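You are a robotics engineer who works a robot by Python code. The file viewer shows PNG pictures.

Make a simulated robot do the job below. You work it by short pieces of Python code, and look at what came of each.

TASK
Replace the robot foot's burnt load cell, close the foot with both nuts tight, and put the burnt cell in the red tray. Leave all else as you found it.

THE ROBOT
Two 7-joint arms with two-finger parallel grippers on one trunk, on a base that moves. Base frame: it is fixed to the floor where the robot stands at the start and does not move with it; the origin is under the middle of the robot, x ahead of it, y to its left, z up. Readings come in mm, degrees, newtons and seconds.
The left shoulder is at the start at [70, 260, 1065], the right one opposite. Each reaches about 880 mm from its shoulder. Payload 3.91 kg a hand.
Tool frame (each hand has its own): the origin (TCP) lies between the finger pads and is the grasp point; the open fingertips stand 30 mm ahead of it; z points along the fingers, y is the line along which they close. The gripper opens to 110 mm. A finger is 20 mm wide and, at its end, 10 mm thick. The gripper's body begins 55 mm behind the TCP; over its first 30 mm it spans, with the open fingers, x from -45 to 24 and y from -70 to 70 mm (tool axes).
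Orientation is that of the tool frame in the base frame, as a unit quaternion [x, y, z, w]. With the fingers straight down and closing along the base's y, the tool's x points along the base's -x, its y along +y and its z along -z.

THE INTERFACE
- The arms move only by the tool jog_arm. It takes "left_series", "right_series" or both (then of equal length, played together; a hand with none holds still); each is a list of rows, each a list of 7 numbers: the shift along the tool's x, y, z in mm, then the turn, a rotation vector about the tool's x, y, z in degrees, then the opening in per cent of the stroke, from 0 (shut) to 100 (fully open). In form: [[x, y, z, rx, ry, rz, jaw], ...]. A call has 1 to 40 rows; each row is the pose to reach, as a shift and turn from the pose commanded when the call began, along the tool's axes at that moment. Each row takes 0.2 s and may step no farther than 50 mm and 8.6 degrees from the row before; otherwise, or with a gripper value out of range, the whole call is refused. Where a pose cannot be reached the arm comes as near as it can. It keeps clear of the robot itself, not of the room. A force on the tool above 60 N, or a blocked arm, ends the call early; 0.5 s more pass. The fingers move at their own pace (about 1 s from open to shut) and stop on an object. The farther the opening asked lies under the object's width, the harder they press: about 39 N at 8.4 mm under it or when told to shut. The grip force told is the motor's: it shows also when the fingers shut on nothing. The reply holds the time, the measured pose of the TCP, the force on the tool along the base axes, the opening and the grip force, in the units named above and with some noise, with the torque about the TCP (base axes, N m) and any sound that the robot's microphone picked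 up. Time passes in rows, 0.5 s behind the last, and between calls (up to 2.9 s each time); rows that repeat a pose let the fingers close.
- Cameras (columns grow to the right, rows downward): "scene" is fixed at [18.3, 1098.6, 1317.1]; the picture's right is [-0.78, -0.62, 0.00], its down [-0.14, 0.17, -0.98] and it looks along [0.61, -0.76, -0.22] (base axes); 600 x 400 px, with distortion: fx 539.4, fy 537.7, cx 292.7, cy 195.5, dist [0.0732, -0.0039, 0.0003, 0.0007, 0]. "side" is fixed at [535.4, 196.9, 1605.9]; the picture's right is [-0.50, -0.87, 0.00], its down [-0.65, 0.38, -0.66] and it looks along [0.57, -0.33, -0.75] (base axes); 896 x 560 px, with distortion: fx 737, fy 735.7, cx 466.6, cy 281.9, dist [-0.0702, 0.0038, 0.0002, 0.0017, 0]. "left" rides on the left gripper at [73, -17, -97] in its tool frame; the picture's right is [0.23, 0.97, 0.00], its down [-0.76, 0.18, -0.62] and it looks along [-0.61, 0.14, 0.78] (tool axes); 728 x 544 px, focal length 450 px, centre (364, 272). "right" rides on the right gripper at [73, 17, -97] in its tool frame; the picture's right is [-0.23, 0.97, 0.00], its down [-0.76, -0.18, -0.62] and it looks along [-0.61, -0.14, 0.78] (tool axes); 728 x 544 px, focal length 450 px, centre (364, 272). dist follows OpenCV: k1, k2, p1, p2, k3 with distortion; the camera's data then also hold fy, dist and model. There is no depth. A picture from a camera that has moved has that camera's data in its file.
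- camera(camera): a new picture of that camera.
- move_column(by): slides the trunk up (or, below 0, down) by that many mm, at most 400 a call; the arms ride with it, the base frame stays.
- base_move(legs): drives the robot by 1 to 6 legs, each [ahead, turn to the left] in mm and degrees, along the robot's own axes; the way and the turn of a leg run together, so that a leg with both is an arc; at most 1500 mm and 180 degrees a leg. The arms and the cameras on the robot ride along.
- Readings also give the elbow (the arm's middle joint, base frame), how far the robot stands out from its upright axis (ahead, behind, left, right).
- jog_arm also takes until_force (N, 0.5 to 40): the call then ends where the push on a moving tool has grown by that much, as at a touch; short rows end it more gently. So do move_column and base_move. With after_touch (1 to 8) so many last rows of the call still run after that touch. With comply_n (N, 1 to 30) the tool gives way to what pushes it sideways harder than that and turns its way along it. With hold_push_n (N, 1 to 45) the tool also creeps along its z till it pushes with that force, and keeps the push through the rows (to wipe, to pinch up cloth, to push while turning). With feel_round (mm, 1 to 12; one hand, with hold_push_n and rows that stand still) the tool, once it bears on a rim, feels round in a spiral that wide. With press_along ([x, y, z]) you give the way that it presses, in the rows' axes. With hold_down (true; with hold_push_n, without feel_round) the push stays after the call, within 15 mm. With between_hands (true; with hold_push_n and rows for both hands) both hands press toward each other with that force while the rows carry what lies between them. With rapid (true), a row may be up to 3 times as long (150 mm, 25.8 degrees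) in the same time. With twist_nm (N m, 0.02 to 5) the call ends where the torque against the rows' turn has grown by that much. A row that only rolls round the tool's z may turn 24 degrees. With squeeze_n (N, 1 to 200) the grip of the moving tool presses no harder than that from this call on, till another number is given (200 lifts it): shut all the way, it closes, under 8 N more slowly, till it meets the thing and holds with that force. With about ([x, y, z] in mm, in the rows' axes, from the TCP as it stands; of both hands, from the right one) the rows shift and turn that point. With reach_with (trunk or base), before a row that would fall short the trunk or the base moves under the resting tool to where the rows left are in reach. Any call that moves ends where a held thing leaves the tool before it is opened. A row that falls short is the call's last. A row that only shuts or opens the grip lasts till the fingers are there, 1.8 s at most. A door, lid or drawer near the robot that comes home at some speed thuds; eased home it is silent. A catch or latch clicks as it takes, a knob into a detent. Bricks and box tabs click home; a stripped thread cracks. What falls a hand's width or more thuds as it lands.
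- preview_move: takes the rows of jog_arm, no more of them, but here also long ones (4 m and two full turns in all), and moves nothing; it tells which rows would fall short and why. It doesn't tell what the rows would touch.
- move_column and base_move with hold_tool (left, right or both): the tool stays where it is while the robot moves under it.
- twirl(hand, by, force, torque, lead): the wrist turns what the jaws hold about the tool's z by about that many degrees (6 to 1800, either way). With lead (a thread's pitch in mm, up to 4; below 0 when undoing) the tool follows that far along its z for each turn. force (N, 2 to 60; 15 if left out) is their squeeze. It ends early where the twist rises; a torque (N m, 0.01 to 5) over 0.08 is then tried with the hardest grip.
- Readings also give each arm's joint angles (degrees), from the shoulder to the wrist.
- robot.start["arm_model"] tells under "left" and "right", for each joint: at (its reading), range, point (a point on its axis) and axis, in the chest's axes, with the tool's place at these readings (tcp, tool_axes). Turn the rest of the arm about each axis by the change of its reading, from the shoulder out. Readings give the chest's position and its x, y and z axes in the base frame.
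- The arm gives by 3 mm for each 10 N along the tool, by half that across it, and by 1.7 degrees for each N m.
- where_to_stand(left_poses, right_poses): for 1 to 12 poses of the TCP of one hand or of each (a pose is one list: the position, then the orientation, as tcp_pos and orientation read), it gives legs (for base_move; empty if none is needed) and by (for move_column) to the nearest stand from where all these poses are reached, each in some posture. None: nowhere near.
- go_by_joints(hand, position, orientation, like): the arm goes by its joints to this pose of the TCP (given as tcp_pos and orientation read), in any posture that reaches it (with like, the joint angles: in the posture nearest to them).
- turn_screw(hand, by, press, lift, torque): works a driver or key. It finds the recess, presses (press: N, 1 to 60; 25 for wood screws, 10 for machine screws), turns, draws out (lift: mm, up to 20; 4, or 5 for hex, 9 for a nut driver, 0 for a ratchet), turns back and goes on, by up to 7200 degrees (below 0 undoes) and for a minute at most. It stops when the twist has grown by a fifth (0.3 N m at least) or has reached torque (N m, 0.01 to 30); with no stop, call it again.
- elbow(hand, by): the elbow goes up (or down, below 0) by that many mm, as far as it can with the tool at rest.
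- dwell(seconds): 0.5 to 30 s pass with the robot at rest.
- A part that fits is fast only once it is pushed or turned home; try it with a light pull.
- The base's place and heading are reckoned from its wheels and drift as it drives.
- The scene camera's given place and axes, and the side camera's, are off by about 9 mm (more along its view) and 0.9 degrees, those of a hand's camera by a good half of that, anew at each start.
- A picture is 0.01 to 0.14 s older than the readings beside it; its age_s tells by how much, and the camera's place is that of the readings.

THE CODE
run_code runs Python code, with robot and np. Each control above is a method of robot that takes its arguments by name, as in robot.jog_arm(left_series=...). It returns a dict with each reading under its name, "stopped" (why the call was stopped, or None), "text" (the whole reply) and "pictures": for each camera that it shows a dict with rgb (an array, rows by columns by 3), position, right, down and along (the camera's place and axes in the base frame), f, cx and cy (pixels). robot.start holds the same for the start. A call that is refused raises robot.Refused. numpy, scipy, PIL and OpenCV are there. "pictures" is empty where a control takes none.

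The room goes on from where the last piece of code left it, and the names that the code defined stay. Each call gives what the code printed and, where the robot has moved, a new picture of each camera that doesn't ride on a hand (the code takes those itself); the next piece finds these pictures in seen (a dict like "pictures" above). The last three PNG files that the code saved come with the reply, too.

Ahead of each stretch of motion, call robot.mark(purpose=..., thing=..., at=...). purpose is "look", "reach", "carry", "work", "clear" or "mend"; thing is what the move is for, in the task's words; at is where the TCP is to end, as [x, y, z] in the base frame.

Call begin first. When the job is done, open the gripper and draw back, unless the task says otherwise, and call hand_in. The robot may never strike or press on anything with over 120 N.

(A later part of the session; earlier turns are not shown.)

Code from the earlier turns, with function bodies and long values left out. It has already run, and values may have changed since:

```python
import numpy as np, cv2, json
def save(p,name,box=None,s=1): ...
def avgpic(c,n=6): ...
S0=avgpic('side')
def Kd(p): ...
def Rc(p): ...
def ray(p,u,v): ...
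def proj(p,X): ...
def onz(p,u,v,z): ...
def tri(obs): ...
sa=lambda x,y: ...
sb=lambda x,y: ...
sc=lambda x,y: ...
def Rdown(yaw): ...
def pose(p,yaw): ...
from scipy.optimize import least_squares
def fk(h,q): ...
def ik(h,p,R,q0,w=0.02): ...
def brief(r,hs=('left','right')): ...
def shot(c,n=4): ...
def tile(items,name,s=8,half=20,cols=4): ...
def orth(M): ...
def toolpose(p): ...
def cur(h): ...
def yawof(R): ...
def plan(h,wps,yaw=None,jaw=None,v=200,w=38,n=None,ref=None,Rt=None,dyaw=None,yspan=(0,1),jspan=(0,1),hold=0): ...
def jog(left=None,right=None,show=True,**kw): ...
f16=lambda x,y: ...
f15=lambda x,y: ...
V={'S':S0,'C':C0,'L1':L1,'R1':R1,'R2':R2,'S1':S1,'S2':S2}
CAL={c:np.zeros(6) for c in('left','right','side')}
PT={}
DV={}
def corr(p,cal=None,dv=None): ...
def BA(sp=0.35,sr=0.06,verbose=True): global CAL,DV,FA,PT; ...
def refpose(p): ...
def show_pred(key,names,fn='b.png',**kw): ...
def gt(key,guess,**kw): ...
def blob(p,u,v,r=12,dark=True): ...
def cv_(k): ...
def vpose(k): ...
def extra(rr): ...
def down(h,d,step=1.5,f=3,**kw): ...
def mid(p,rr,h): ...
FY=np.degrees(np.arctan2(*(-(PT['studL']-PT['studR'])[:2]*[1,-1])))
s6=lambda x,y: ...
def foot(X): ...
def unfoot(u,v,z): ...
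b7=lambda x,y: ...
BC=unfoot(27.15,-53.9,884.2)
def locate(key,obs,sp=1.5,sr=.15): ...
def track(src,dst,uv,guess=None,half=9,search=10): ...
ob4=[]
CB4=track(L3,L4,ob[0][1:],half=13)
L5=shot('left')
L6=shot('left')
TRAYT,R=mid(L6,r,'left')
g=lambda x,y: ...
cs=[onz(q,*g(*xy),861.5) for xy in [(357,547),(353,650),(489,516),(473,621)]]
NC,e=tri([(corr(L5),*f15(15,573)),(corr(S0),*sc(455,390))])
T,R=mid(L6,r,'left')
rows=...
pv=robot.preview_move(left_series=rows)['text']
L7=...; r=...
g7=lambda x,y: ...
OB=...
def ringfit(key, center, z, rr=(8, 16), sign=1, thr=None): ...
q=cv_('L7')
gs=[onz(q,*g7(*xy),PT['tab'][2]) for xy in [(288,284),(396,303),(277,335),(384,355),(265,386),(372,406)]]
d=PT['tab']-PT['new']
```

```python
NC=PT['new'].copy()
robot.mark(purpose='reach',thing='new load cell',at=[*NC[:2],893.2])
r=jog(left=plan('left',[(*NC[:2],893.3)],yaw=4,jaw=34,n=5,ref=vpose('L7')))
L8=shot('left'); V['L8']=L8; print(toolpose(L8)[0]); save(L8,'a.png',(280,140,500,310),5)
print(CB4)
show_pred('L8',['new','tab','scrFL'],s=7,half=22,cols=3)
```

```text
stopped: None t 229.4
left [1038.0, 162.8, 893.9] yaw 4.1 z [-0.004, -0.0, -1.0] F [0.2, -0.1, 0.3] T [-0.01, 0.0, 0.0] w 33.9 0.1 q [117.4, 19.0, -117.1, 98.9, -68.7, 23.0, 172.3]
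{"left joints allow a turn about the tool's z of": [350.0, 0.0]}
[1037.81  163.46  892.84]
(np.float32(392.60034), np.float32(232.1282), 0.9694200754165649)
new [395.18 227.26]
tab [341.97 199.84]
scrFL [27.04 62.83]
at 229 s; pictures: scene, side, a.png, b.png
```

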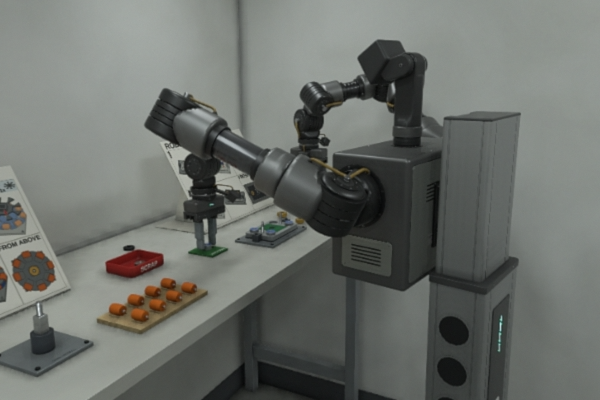

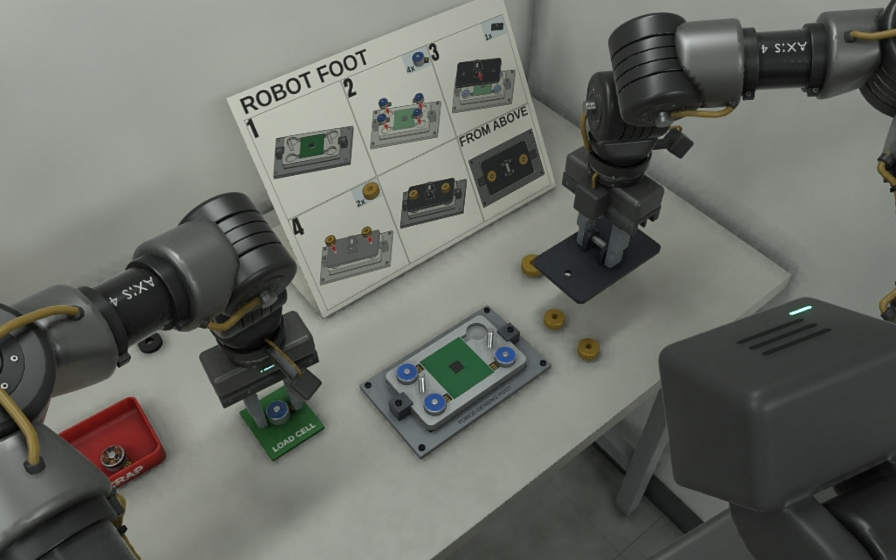

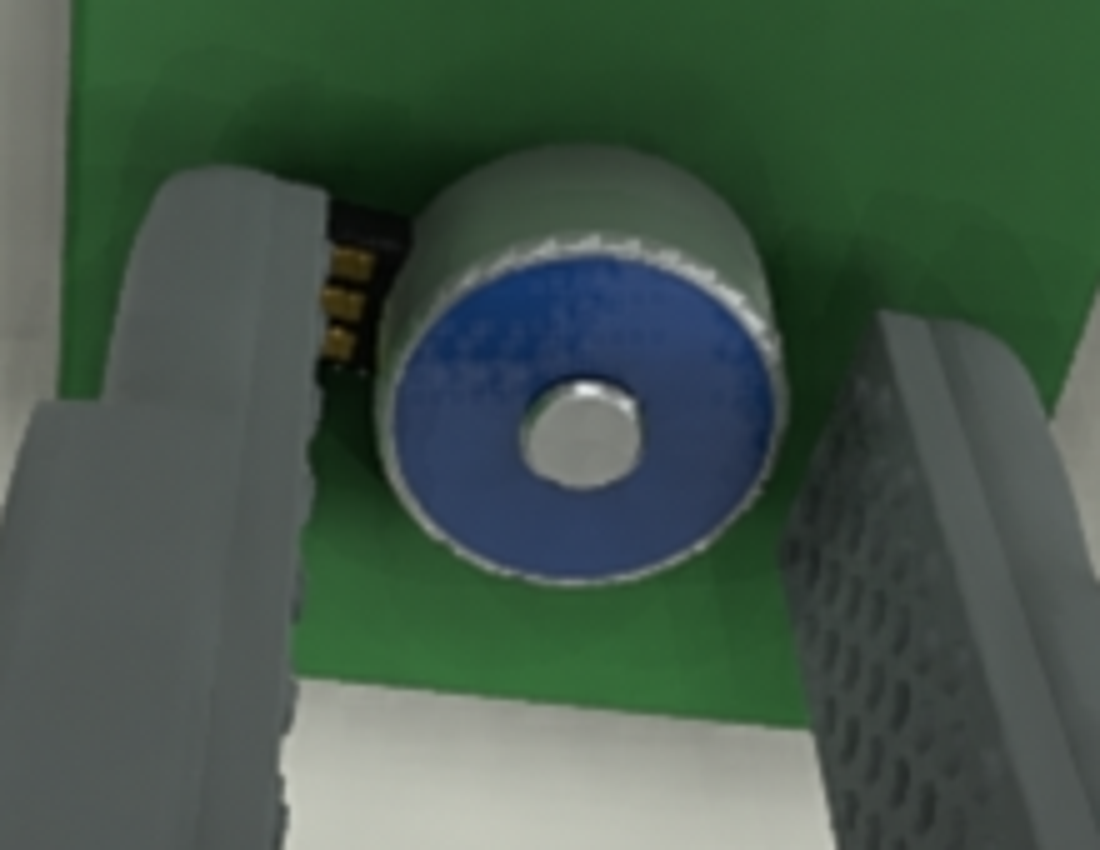

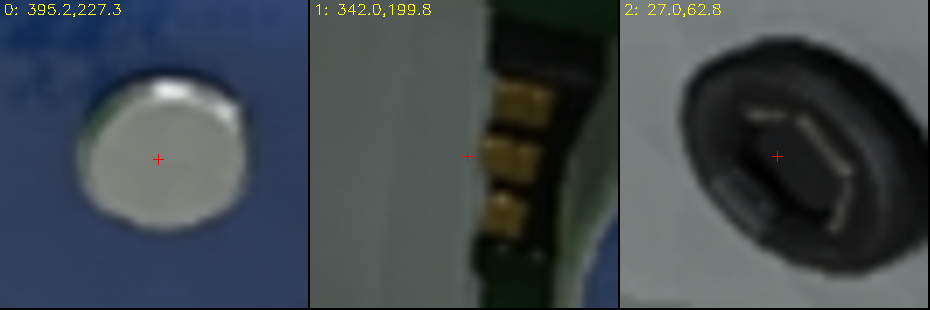

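```python
T,R=locate('L8',[('new',396,227),('scrFL',*blob(L8,30,63,23)[:2])])
d=R.T@(np.r_[NC[:2],T[2]]-T); print(d)
assert np.linalg.norm(d)<2.5
r=jog(left=[[d[0],d[1],0,0,0,0,29/1.1],[d[0],d[1],0,0,0,0,0]],squeeze_n=20)
L9=shot('left'); V['L9']=L9; print(toolpose(L9)[0]); save(L9,'a.png',(280,140,500,310),5)
S5=avgpic('side'); S5['cam']='side'; V['S5']=S5; save(S5,'b.png',(240,370,320,450),10)
```

```text
L8 dv [-0.35 -0.48  1.04 -0.07 -0.    0.09] res [ 0.2 -0.2 -0.2  0.2] pose [1037.46  162.98  893.88] 4.18
[0.8  0.49 0.  ]
stopped: None t 230.1
left [1037.4, 161.9, 892.4] yaw 4.1 z [-0.004, -0.0, -1.0] F [0.1, 0.7, -0.3] T [0.0, -0.01, 0.01] w 24.7 16.8 q [117.4, 19.2, -117.1, 99.3, -68.7, 22.9, 172.5]
{"left joints allow a turn about the tool's z of": [350.0, 0.0]}
[1038.76  163.51  892.81]
at 230 s; pictures: scene, side, a.png, b.png
```

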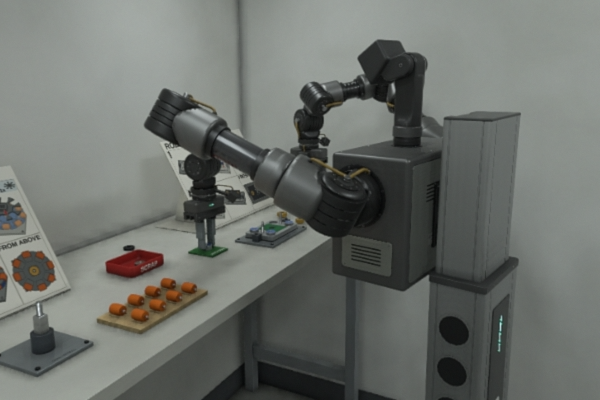

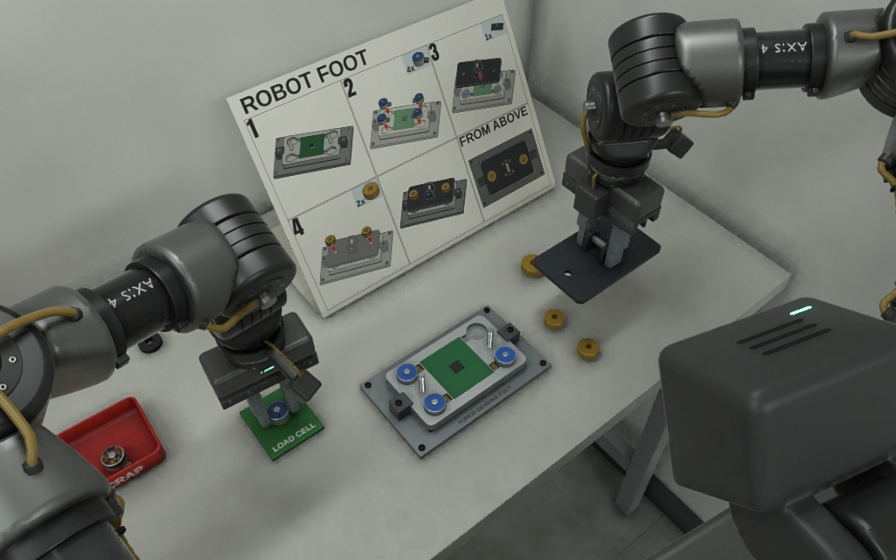

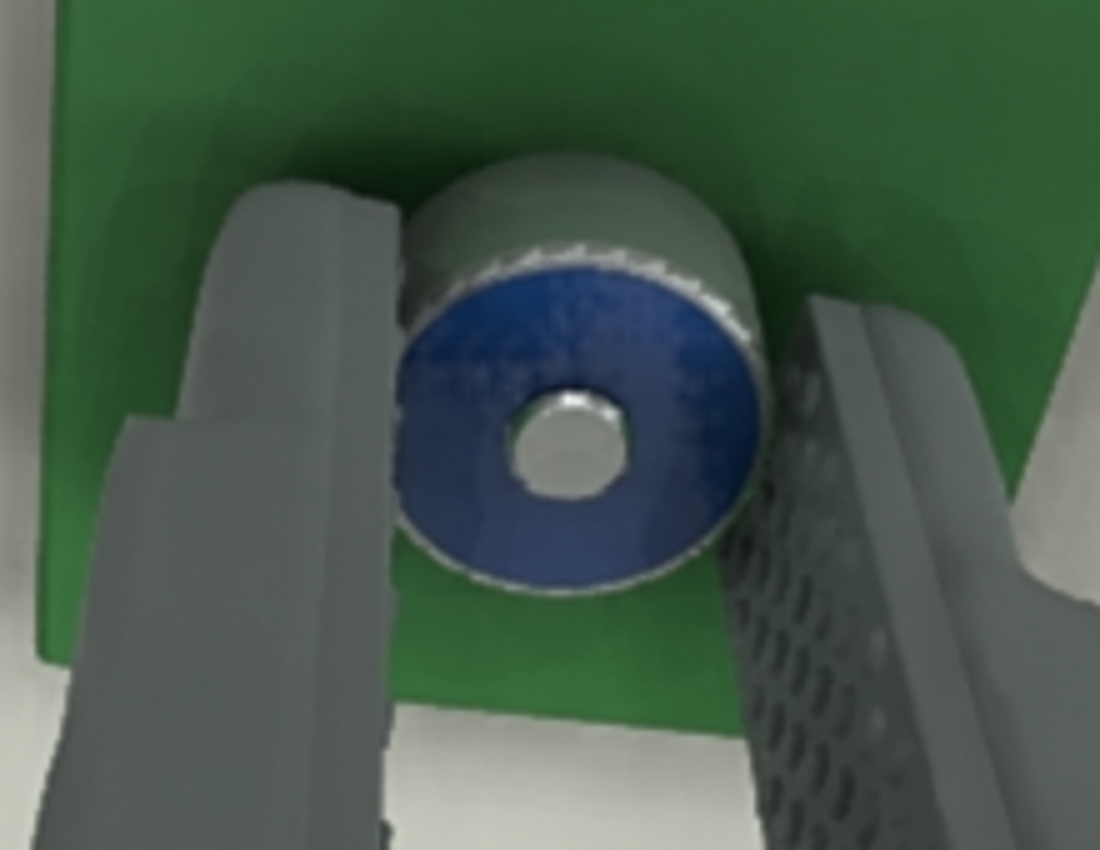

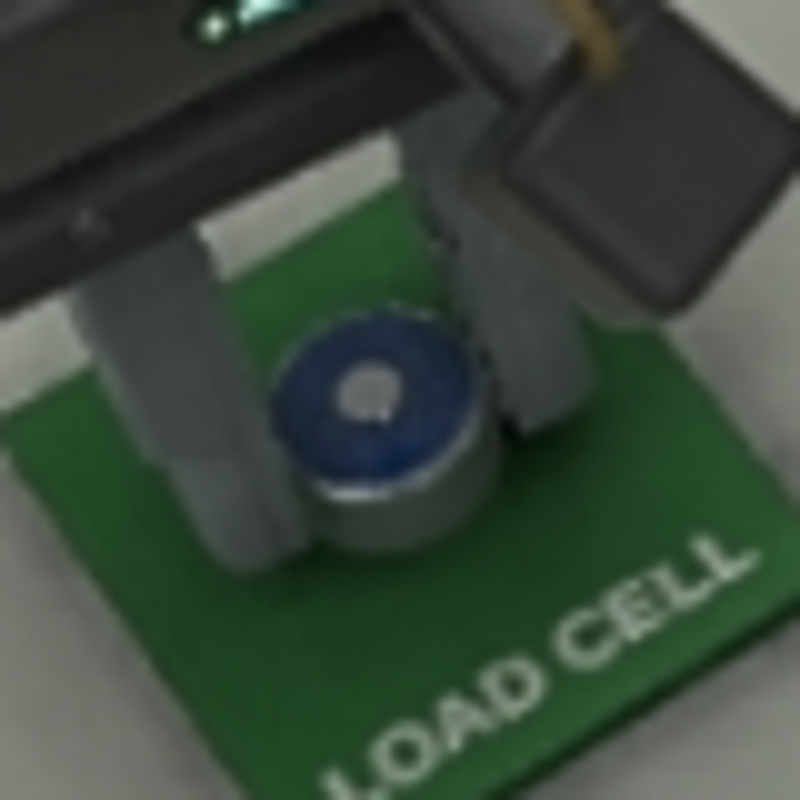

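```python
T,R=mid(L9,r,'left'); T=(T+np.array([1036.7,163.4,893.6]))/2
robot.mark(purpose='carry',thing='new load cell',at=[*BC[:2],906.5])
rows=plan('left',[T+[0,0,25],(1036,140,950),(1030,20,965),(1024,-82,958),(*BC[:2],938),(*BC[:2],916.5)],dyaw=(FY-180)-yawof(R),v=170,ref=(T,R),yspan=(.04,.9),w=42)
print(len(rows)); pv=robot.preview_move(left_series=rows)['text']; print(pv)
assert pv.startswith('every row')
r=jog(left=rows,squeeze_n=20)
L10=shot('left'); V['L10']=L10; print(toolpose(L10)[0]); save(L10,'a.png',None,1.6)
def autoloc(key,srckey,names,half=12):
    q=corr(V[key]); qs=cv_(srckey); ob=[]
    for n in names:
        u0=proj(qs,PT[n]); t=track(V[srckey],V[key],u0,proj(q,PT[n]),half=half)
        print(n,np.round(t,2))
        if t[2]>.8: ob.append((n,*t[:2]))
    return locate(key,ob)
T,R=autoloc('L10','L4',['scrFR','pcbFL','cFL','cNL','nutA','scrNR'])
print(track(L9,L10,(393.5,228.9),half=14))
```

```text
34
every row is in reach
stopped: None t 237.6
left [1022.0, -95.5, 917.9] yaw -170.2 z [0.0, -0.002, -1.0] F [-0.1, -0.8, -0.3] T [0.0, 0.03, 0.02] w 24.7 16.8 q [123.3, -19.3, -123.7, 71.9, -54.5, 43.1, 15.4]
{"left joints allow a turn about the tool's z of": [10.0, -170.0]}
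[1021.76  -95.79  917.63]
scrFR [527.42 129.24   0.97]
pcbFL [140.   118.43   0.99]
cFL [ 46.91 134.58   0.94]
cNL [ 76.62 273.13   0.96]
nutA [586.33 305.12   0.99]
scrNR [428.98 338.14   0.94]
L10 dv [-0.88  0.81 -1.01  0.01  0.02  0.05] res [-0.  -0.2 -0.3  0.   0.3 -0.   0.   0.1 -0.1  0.1  0.2  0. ] pose [1020.89  -94.98  916.62] -170.18
(np.float32(393.05383), np.float32(229.34114), 0.9199671149253845)
at 238 s; pictures: scene, side, a.png
```

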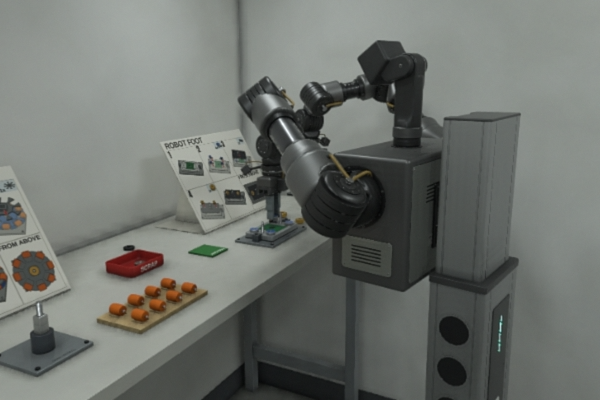

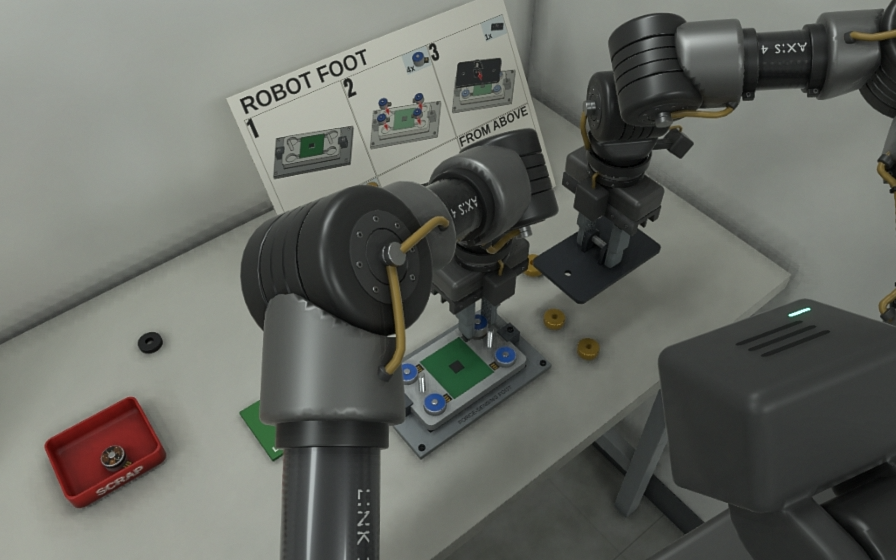

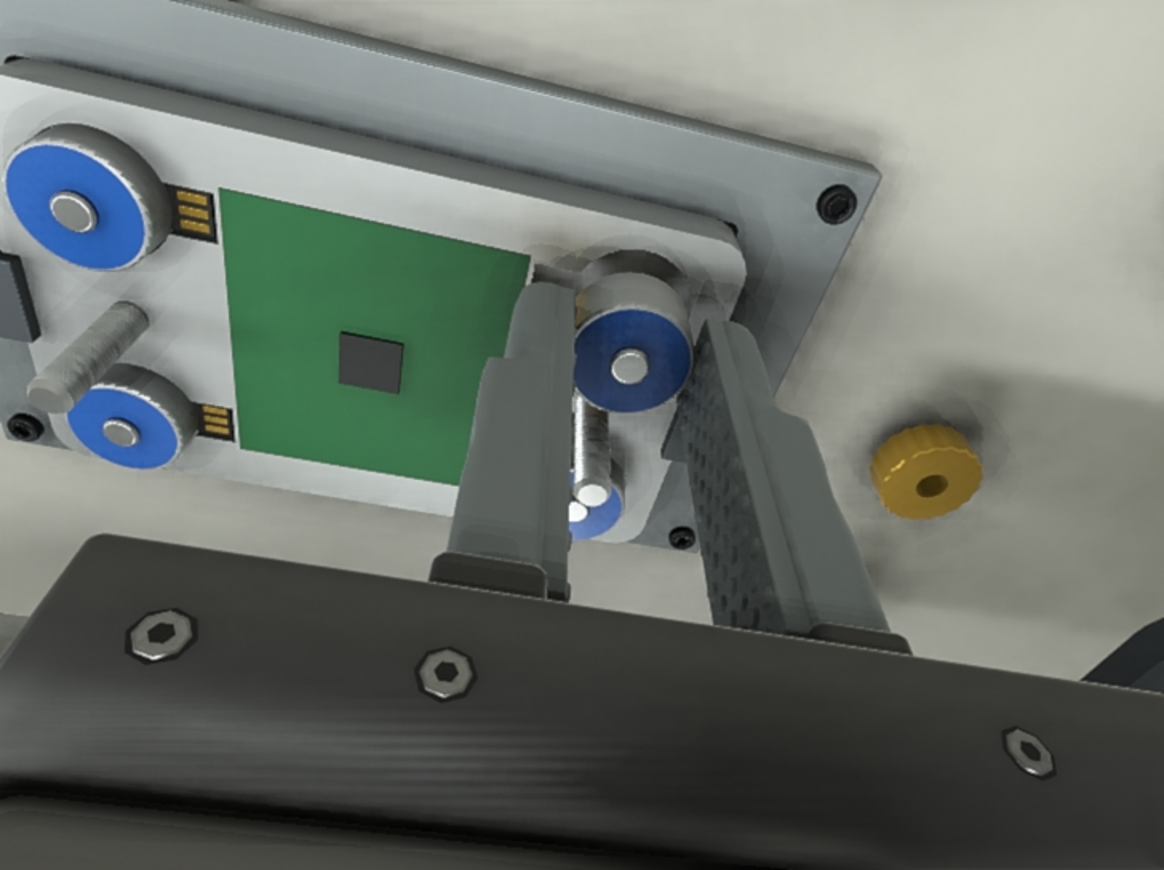

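```python
def intool(key,uv,z):
    T,R=vpose(key); o,w=ray(cv_(key),*uv); o=R.T@(o-T); w=R.T@w; return o+w*(z-o[2])/w[2]
cb_old=intool('L4',CB4[:2],vpose('L4')[0][2]-PT['cB'][2]); print(cb_old, vpose('L4')[0]+vpose('L4')[1]@cb_old, PT['cB'])
cn=intool('L10',(393.1,229.3),22.3); print(cn)
T,R=vpose('L10'); X=T+R@cn; dlt=PT['cB']-X; print(X,dlt)
tgt=T+[dlt[0],dlt[1],-3.3]
r=jog(left=plan('left',[tgt],n=3,ref=(T,R)),squeeze_n=20)
L11=shot('left'); V['L11']=L11
T,R=autoloc('L11','L10',['scrFR','pcbFL','cFL','cNL','nutA','scrNR'])
X=T+R@cn; dlt=PT['cB']-X; print(X,dlt); save(L11,'a.png',(280,120,500,290),5)
```

```text
[ 0.   -0.56 20.13] [1023.14  -94.73  884.23] [1022.97  -96.28  884.23]
[-0.31 -0.22 22.3 ]
[1020.57  -94.83  894.32] [  2.41  -1.45 -10.09]
stopped: None t 238.6
left [1022.7, -97.3, 913.9] yaw -170.2 z [0.0, -0.002, -1.0] F [-0.1, -0.4, -0.9] T [-0.02, 0.0, 0.0] w 24.7 16.9 q [122.8, -19.6, -124.1, 71.1, -54.4, 43.2, 15.2]
{"left joints allow a turn about the tool's z of": [10.0, -170.0]}
scrFR [524.13 136.36   0.99]
pcbFL [130.93 126.16   0.99]
cFL [ 36.58 142.74   0.99]
cNL [ 68.51 281.32   0.99]
nutA [584.23 312.15   0.99]
scrNR [426.03 344.78   0.89]
L11 dv [-0.74  0.66 -0.58 -0.   -0.    0.05] res [-0.  -0.2 -0.1  0.   0.1  0.1  0.1 -0.  -0.1  0.2 -0.  -0. ] pose [1022.72  -96.18  913.31] -170.19
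[1022.38  -96.02  891.01] [ 0.59 -0.26 -6.78]
at 239 s; pictures: scene, side, a.png
```

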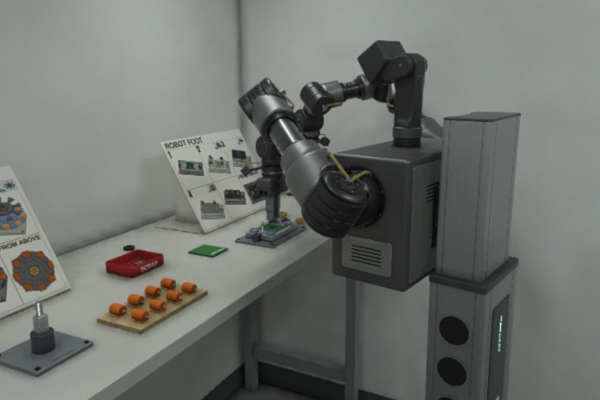

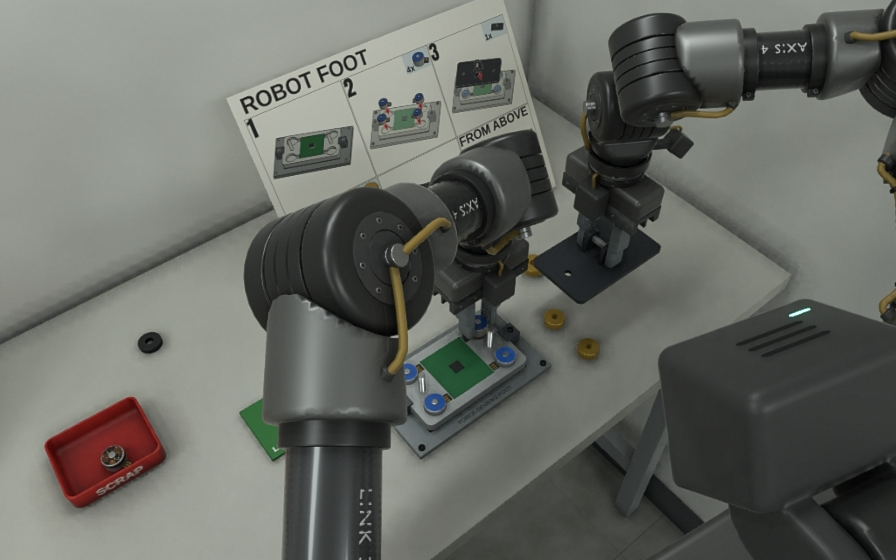

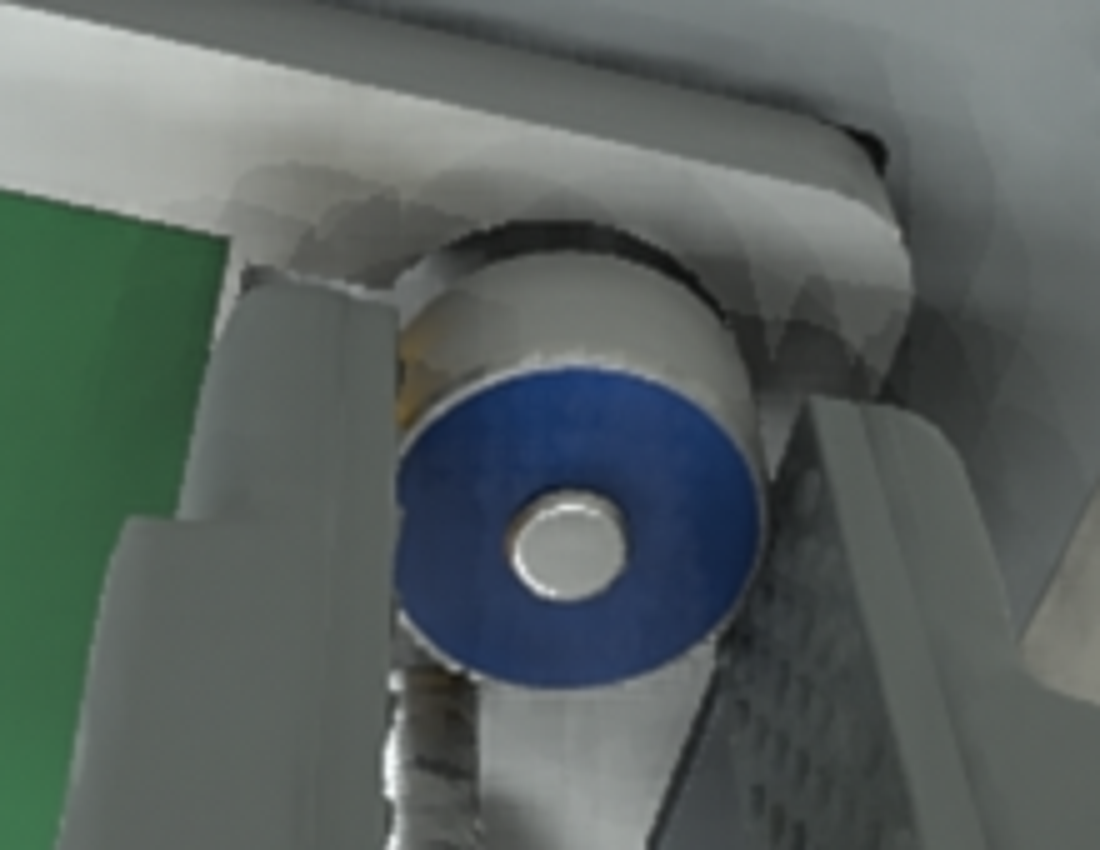

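```python
locate('L4',ob4)
cb_old=intool('L4',CB4[:2],vpose('L4')[0][2]-PT['cB'][2]); print(cb_old, vpose('L4')[0]+vpose('L4')[1]@cb_old, PT['cB'])
T,R=autoloc('L11','L3',['scrFR','pcbFL','cFL','cNL','nutA','scrNR'])
show_pred('L11',['scrFR','pcbFL','pcbFR','cFL','cNL','studR'],s=7,half=18,cols=3)
q=cv_('L11'); tile([(L11,*proj(q,PT[n])) for n in ['scrFR','pcbFL','pcbFR','cFL','cNL','studR']],'b.png',s=7,half=18,cols=3)
X=T+R@cn; dlt=PT['cB']-X; print(X,dlt)
```

```text
L4 dv [ 0.41 -1.36  0.92 -0.03 -0.01 -0.05] res [ 0.1  0.1  0.1  0.2 -0.1 -0.2  0.1 -0. ] pose [1023.64  -96.68  905.28] -170.53
[-0.58 -0.36 21.05] [1023.01  -96.4   884.23] [1022.97  -96.28  884.23]
scrFR [519.61 134.44   0.96]
pcbFL [127.33 124.45   0.98]
cFL [ 33.61 141.48   0.94]
cNL [ 65.76 279.53   0.97]
nutA [580.49 310.05   1.  ]
scrNR [423.17 342.97   0.98]
L11 dv [-0.41 -0.63  0.34 -0.05 -0.    0.01] res [-0.1 -0.1  0.   0.2 -0.2 -0.2  0.3  0.   0.   0.2  0.  -0. ] pose [1023.05  -97.47  914.23] -170.22
scrFR [520.75 136.56]
pcbFL [129.16 127.03]
pcbFR [326.26 169.77]
cFL [ 35.49 143.72]
cNL [ 67.62 281.35]
studR [365.72 321.46]
[1022.71  -97.32  891.93] [ 0.26  1.05 -7.7 ]
at 239 s; pictures: b.png
```

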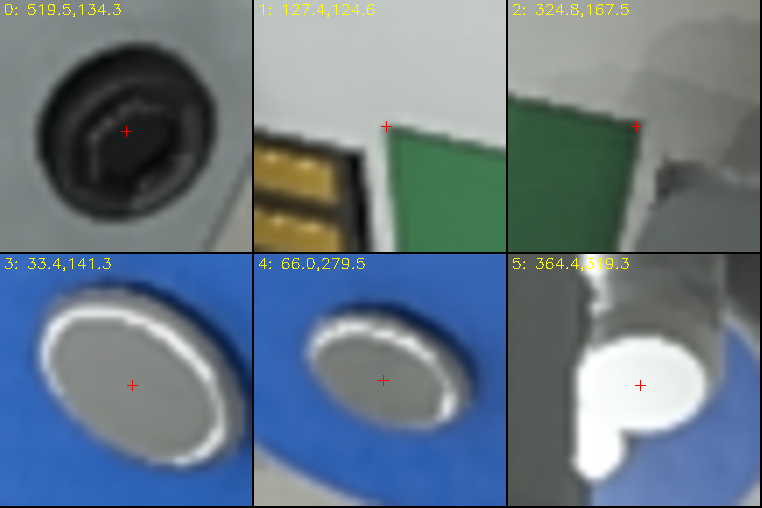

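```python
robot.mark(purpose='carry',thing='new load cell',at=[1023.3,-96.4,906.5])
rows=[]
for i,z in enumerate([.4,1.2,2.2,3.2,4.2,5.2,6.2,7.2,8.2,9.2,10.2]):
    s=min(1,(i+1)/2); d=R.T@np.array([dlt[0]*s,dlt[1]*s,-z]); rows.append([*map(float,d),0,0,0,0])
r=jog(left=rows,until_force=4,squeeze_n=20)
L12=shot('left'); V['L12']=L12
T,R=autoloc('L12','L3',['scrFR','pcbFL','cFL','cNL','nutA','scrNR'])
t=track(L11,L12,(393.1,229.3),half=14); print(t)
X=T+R@cn; print(X,PT['cB']-X); save(L12,'a.png',(280,120,500,290),5)
```

```text
stopped: stopped in row 7 (left hand): the force on the tool changed by as much as was asked; the commanded pose now lies on the row's line, as far along as the tool got t 240.6
left [1023.7, -96.5, 911.5] yaw -170.2 z [0.0, 0.0, -1.0] F [-0.9, 0.0, 0.3] T [0.03, 0.0, -0.01] w 24.7 17.4 q [122.5, -19.6, -124.2, 71.1, -54.4, 42.9, 15.1]
{"left joints allow a turn about the tool's z of": [10.0, -170.0], 'stopped in row 7 (left hand)': "the force on the tool changed by as much as was asked; the commanded pose now lies on the row's line, as far along as the tool got"}
scrFR [522.9  141.59   0.94]
pcbFL [126.59 132.5    0.98]
cFL [ 31.82 150.28   0.93]
cNL [ 64.63 287.78   0.95]
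nutA [583.45 317.27   1.  ]
scrNR [424.75 349.59   0.98]
L12 dv [-1.21  0.4   0.6  -0.06  0.   -0.06] res [-0.1  0.2  0.1  0.2 -0.2 -0.3  0.2 -0.   0.1  0.1  0.  -0. ] pose [1024.08  -96.39  911.18] -170.22
(np.float32(393.07373), np.float32(229.32176), 0.9979649186134338)
[1023.74  -96.25  888.88] [-0.77 -0.03 -4.66]
at 241 s; pictures: scene, side, a.png
```

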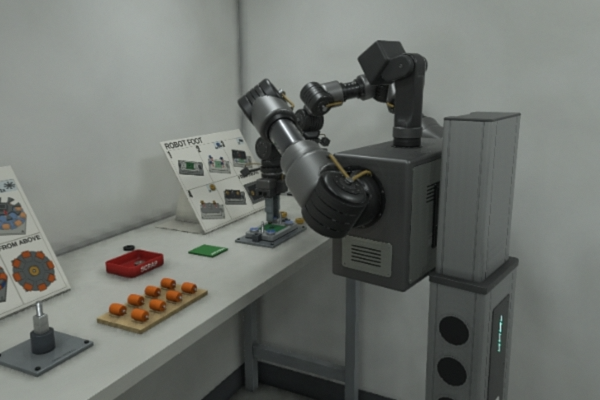

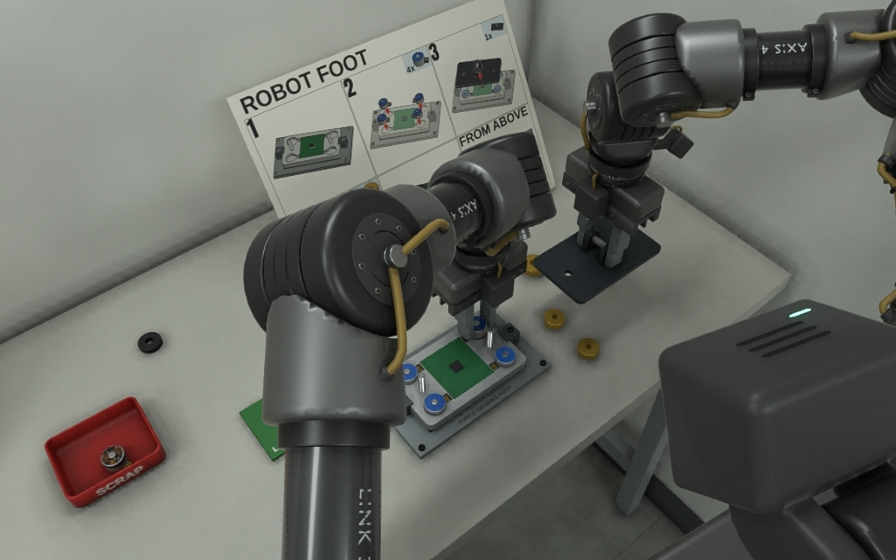

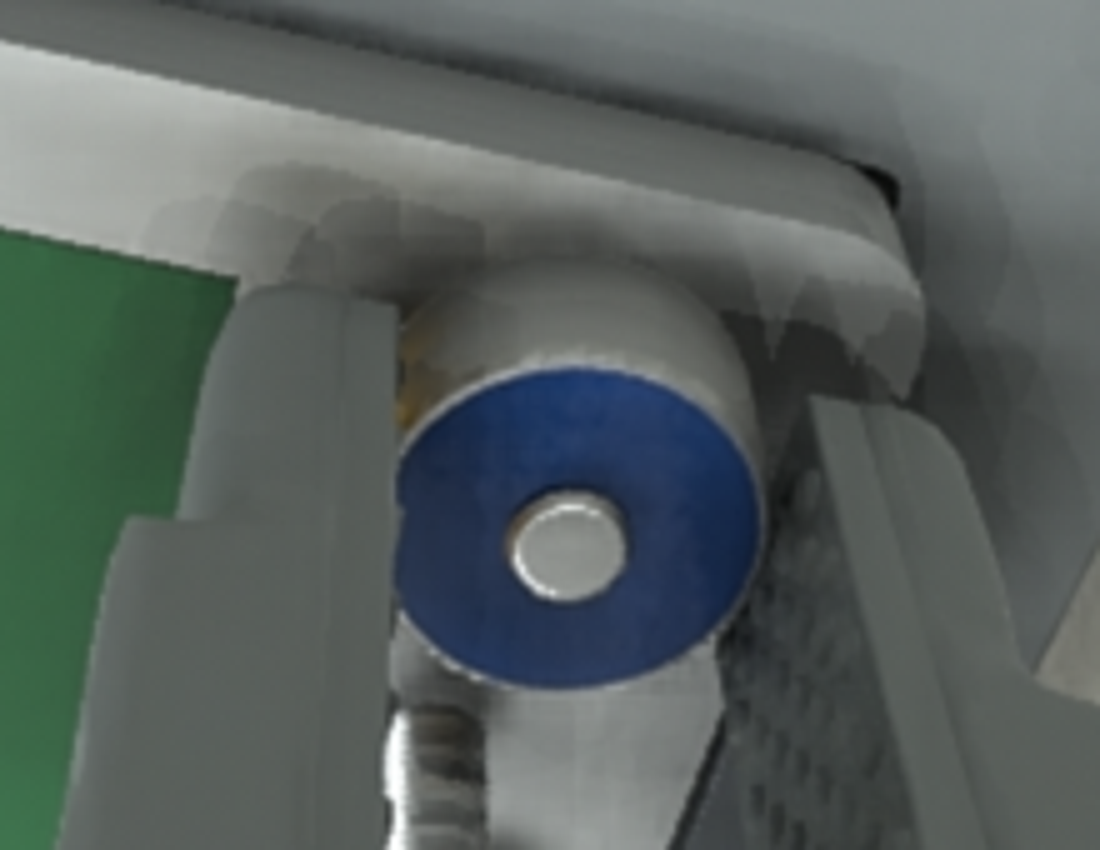

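```python
dlt=PT['cB']-X
rows=[]
for s,z in [(.6,-.3),(1,-.2),(1,.4),(1,1.2),(1,2.2),(1,3.2),(1,4.2),(1,5.2),(1,6.2),(1,7.2)]:
    d=R.T@np.array([dlt[0]*s,dlt[1]*s,-z]); rows.append([*map(float,d),0,0,0,0])
r=jog(left=rows,until_force=4,squeeze_n=20)
L13=shot('left'); V['L13']=L13
T,R=autoloc('L13','L3',['scrFR','pcbFL','cFL','cNL','nutA','scrNR'])
t=track(L11,L13,(393.1,229.3),half=14); print(t)
X=T+R@cn; print(X,PT['cB']-X); save(L13,'a.png',(280,120,500,290),5)
```

```text
stopped: None t 242.8
left [1023.3, -96.8, 906.3] yaw -170.2 z [0.002, -0.002, -1.0] F [0.5, 0.1, 3.3] T [-0.06, -0.04, -0.05] w 24.7 17.4 q [121.9, -19.4, -124.0, 71.8, -54.2, 41.7, 15.5]
{"left joints allow a turn about the tool's z of": [20.0, -170.0]}
scrFR [528.85 146.49   0.99]
pcbFL [118.61 137.94   0.98]
cFL [ 19.49 156.     0.97]
cNL [ 56.26 296.99   0.97]
nutA [589.45 325.5    0.98]
scrNR [426.69 357.85   0.98]
L13 dv [-1.05  0.83  0.29  0.02  0.02  0.02] res [-0.2  0.   0.1 -0.  -0.   0.1 -0.1  0.   0.2  0.  -0.  -0.1] pose [1023.27  -96.37  905.51] -170.22
(np.float32(393.05377), np.float32(229.09782), 0.9764103293418884)
[1022.97  -96.23  883.21] [ 0.01 -0.04  1.02]
at 243 s; pictures: scene, side, a.png
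```

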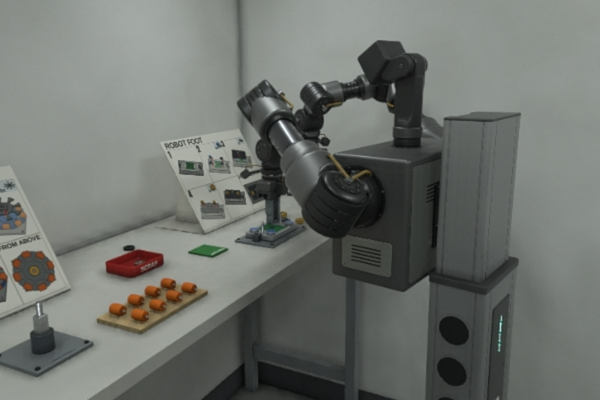

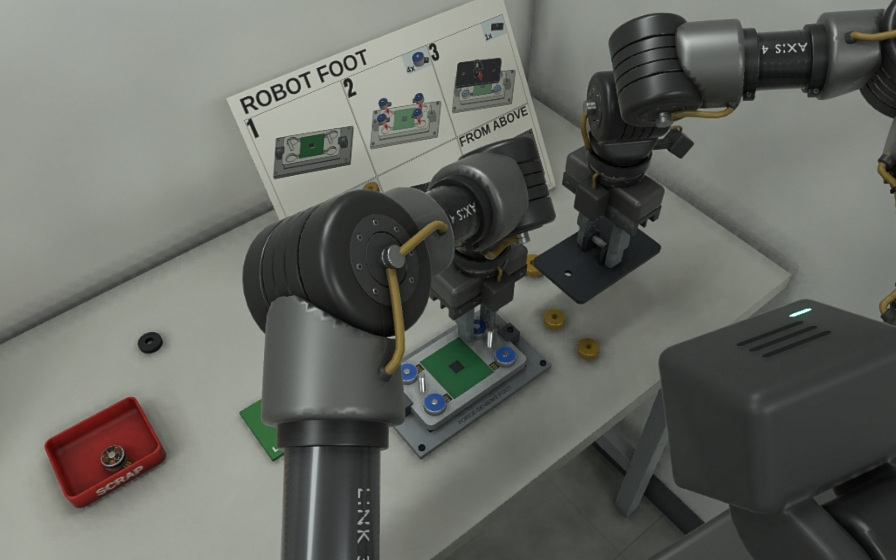

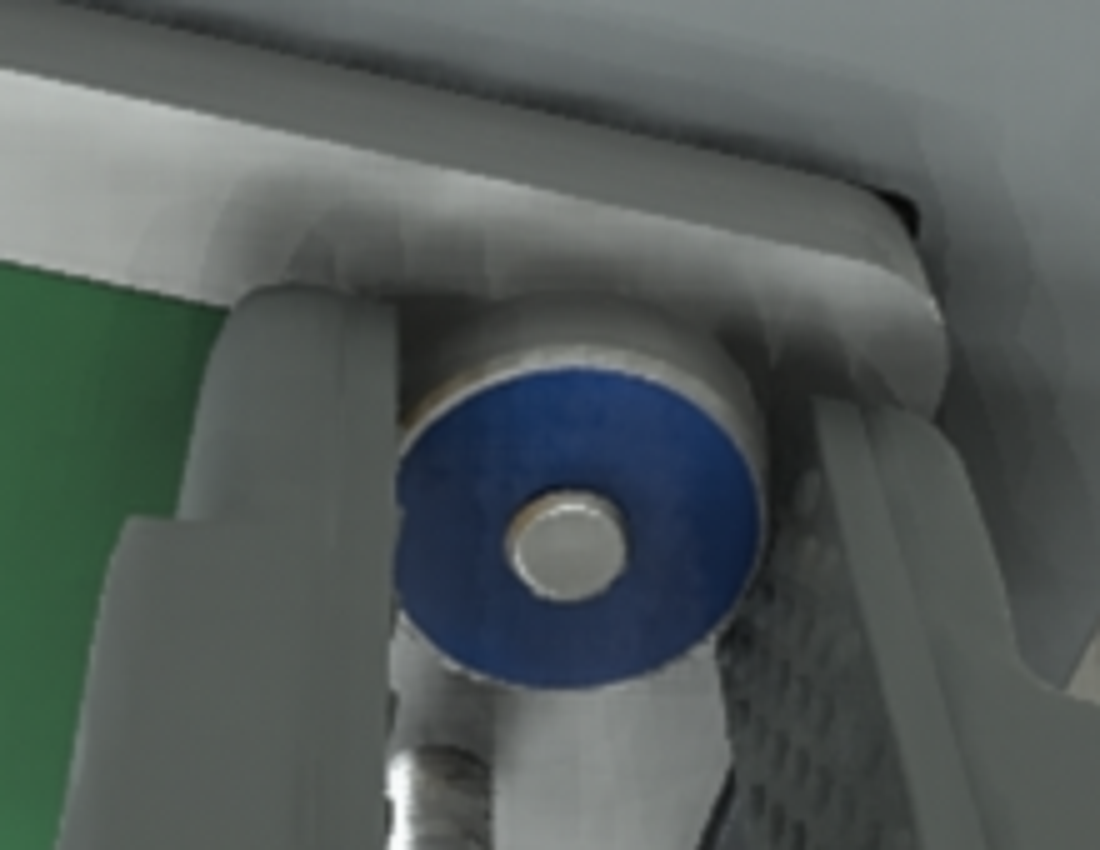

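```python
robot.mark(purpose='work',thing='new load cell',at=[1023.3,-96.4,905.3])
r=jog(left=[[0,0,.8,0,0,0,0],[0,0,1.6,0,0,0,0]],squeeze_n=20)
L14=shot('left'); V['L14']=L14
T,R=autoloc('L14','L3',['scrFR','pcbFL','cFL','cNL','nutA','scrNR'])
print(track(L11,L14,(393.1,229.3),half=14))
```

```text
stopped: None t 243.3
left [1023.4, -96.8, 906.3] yaw -170.2 z [0.0, -0.002, -1.0] F [-0.9, 1.1, 7.5] T [0.04, 0.0, 0.02] w 24.7 16.9 q [121.8, -19.5, -124.2, 71.5, -54.3, 41.9, 15.4]
{"left joints allow a turn about the tool's z of": [20.0, -170.0]}
scrFR [529.33 146.6    0.97]
pcbFL [119.   137.76   0.99]
cFL [ 19.78 155.88   0.96]
cNL [ 56.28 297.01   0.97]
nutA [590.29 325.49   0.98]
scrNR [427.08 358.01   0.99]
L14 dv [-1.18  0.9   0.2   0.   -0.02 -0.01] res [ 0.  -0.1 -0.   0.  -0.1  0.1  0.1 -0.  -0.1  0.2 -0.  -0.1] pose [1023.16  -96.27  905.37] -170.22
(np.float32(393.03964), np.float32(229.12514), 0.9780673384666443)
at 243 s; pictures: scene, side
```

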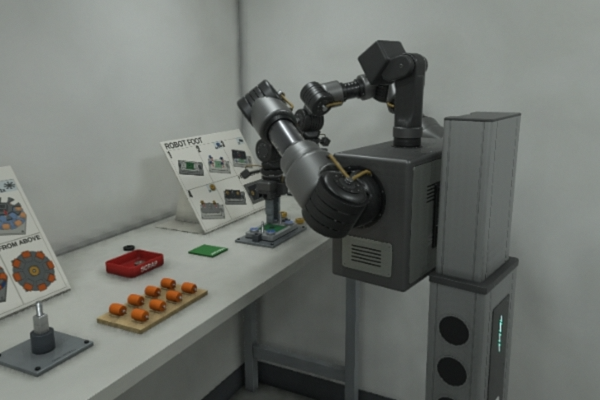

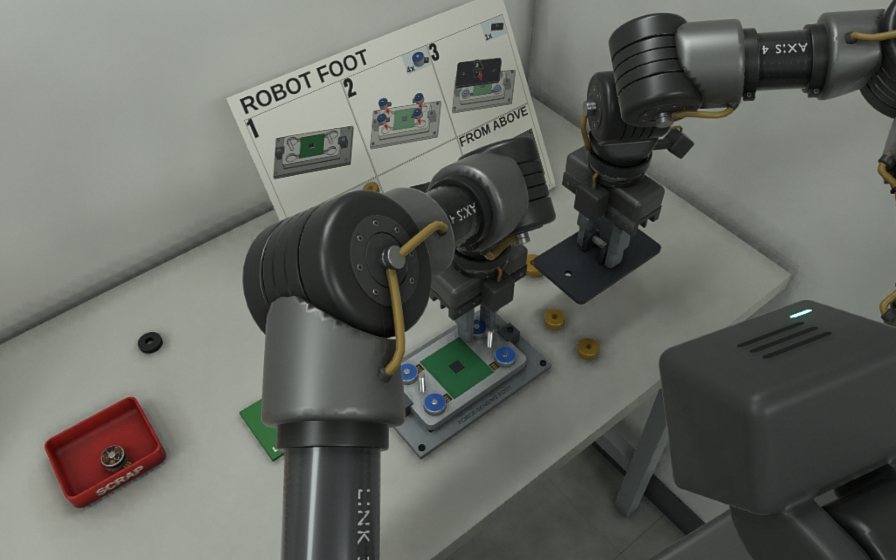

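```python
robot.mark(purpose='clear',thing='new load cell',at=[1023,-96,955])
up=[[0,0,-2.2,0,0,0,0],[0,0,-2.2,0,0,0,35/1.1]]+[[0,0,-z,0,0,0,35/1.1] for z in (4,10,21,35,47,52)]
r=jog(left=up)
L15=shot('left'); V['L15']=L15
T,R=autoloc('L15','L2',['scrFR','pcbFL','cFL','cNL','nutA','scrNR','blkL','cNR'])
save(L15,'a.png',None,1.5); save(L15,'b.png',(310,90,460,260),6)
for z in (882,882.7,883.5): print(z,[ (n,np.round(foot(np.r_[ringfit('L15',PT[n],z)[0][:2],z]),2).tolist(),round(ringfit('L15',PT[n],z)[0][2],2)) for n in ('cB','cFL','cNL','cNR')])
```

```text
stopped: None t 245.5
left [1021.7, -97.3, 953.6] yaw -170.2 z [0.002, -0.002, -1.0] F [-0.4, -0.3, -0.7] T [0.01, 0.0, -0.05] w 34.7 0.1 q [126.1, -19.2, -121.5, 69.1, -58.9, 46.7, 11.8]
{"left joints allow a turn about the tool's z of": [0.0, -170.0]}
scrFR [496.72  96.09   0.98]
pcbFL [174.75  84.13   0.99]
cFL [100.69  95.86   0.98]
cNL [116.12 219.86   0.96]
nutA [553.3  255.39   0.99]
scrNR [418.04 288.77   0.99]
blkL [ 28.53 141.68   0.98]
cNR [357.96 265.17   0.98]
L15 dv [-0.02 -0.73 -0.14 -0.01 -0.    0.05] res [-0.1  0.   0.  -0.  -0.1 -0.   0.2  0.1  0.1  0.1 -0.   0.  -0.  -0.
  0.  -0.1] pose [1022.11  -96.36  954.65] -170.13
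882 [('cB', [27.23, -53.67, 882.0], np.float64(11.93)), ('cFL', [26.7, 54.27, 882.0], np.float64(11.92)), ('cNL', [-27.44, 54.24, 882.0], np.float64(11.89)), ('cNR', [-27.3, -54.11, 882.0], np.float64(11.81))]
882.7 [('cB', [27.53, -53.55, 882.7], np.float64(11.89)), ('cFL', [27.0, 53.93, 882.7], np.float64(11.87)), ('cNL', [-26.91, 53.91, 882.7], np.float64(11.84)), ('cNR', [-26.8, -54.01, 882.7], np.float64(11.74))]
883.5 [('cB', [27.87, -53.43, 883.5], np.float64(11.83)), ('cFL', [27.35, 53.54, 883.5], np.float64(11.81)), ('cNL', [-26.31, 53.52, 883.5], np.float64(11.79)), ('cNR', [-26.23, -53.89, 883.5], np.float64(11.66))]
at 246 s; pictures: scene, side, a.png, b.png
```

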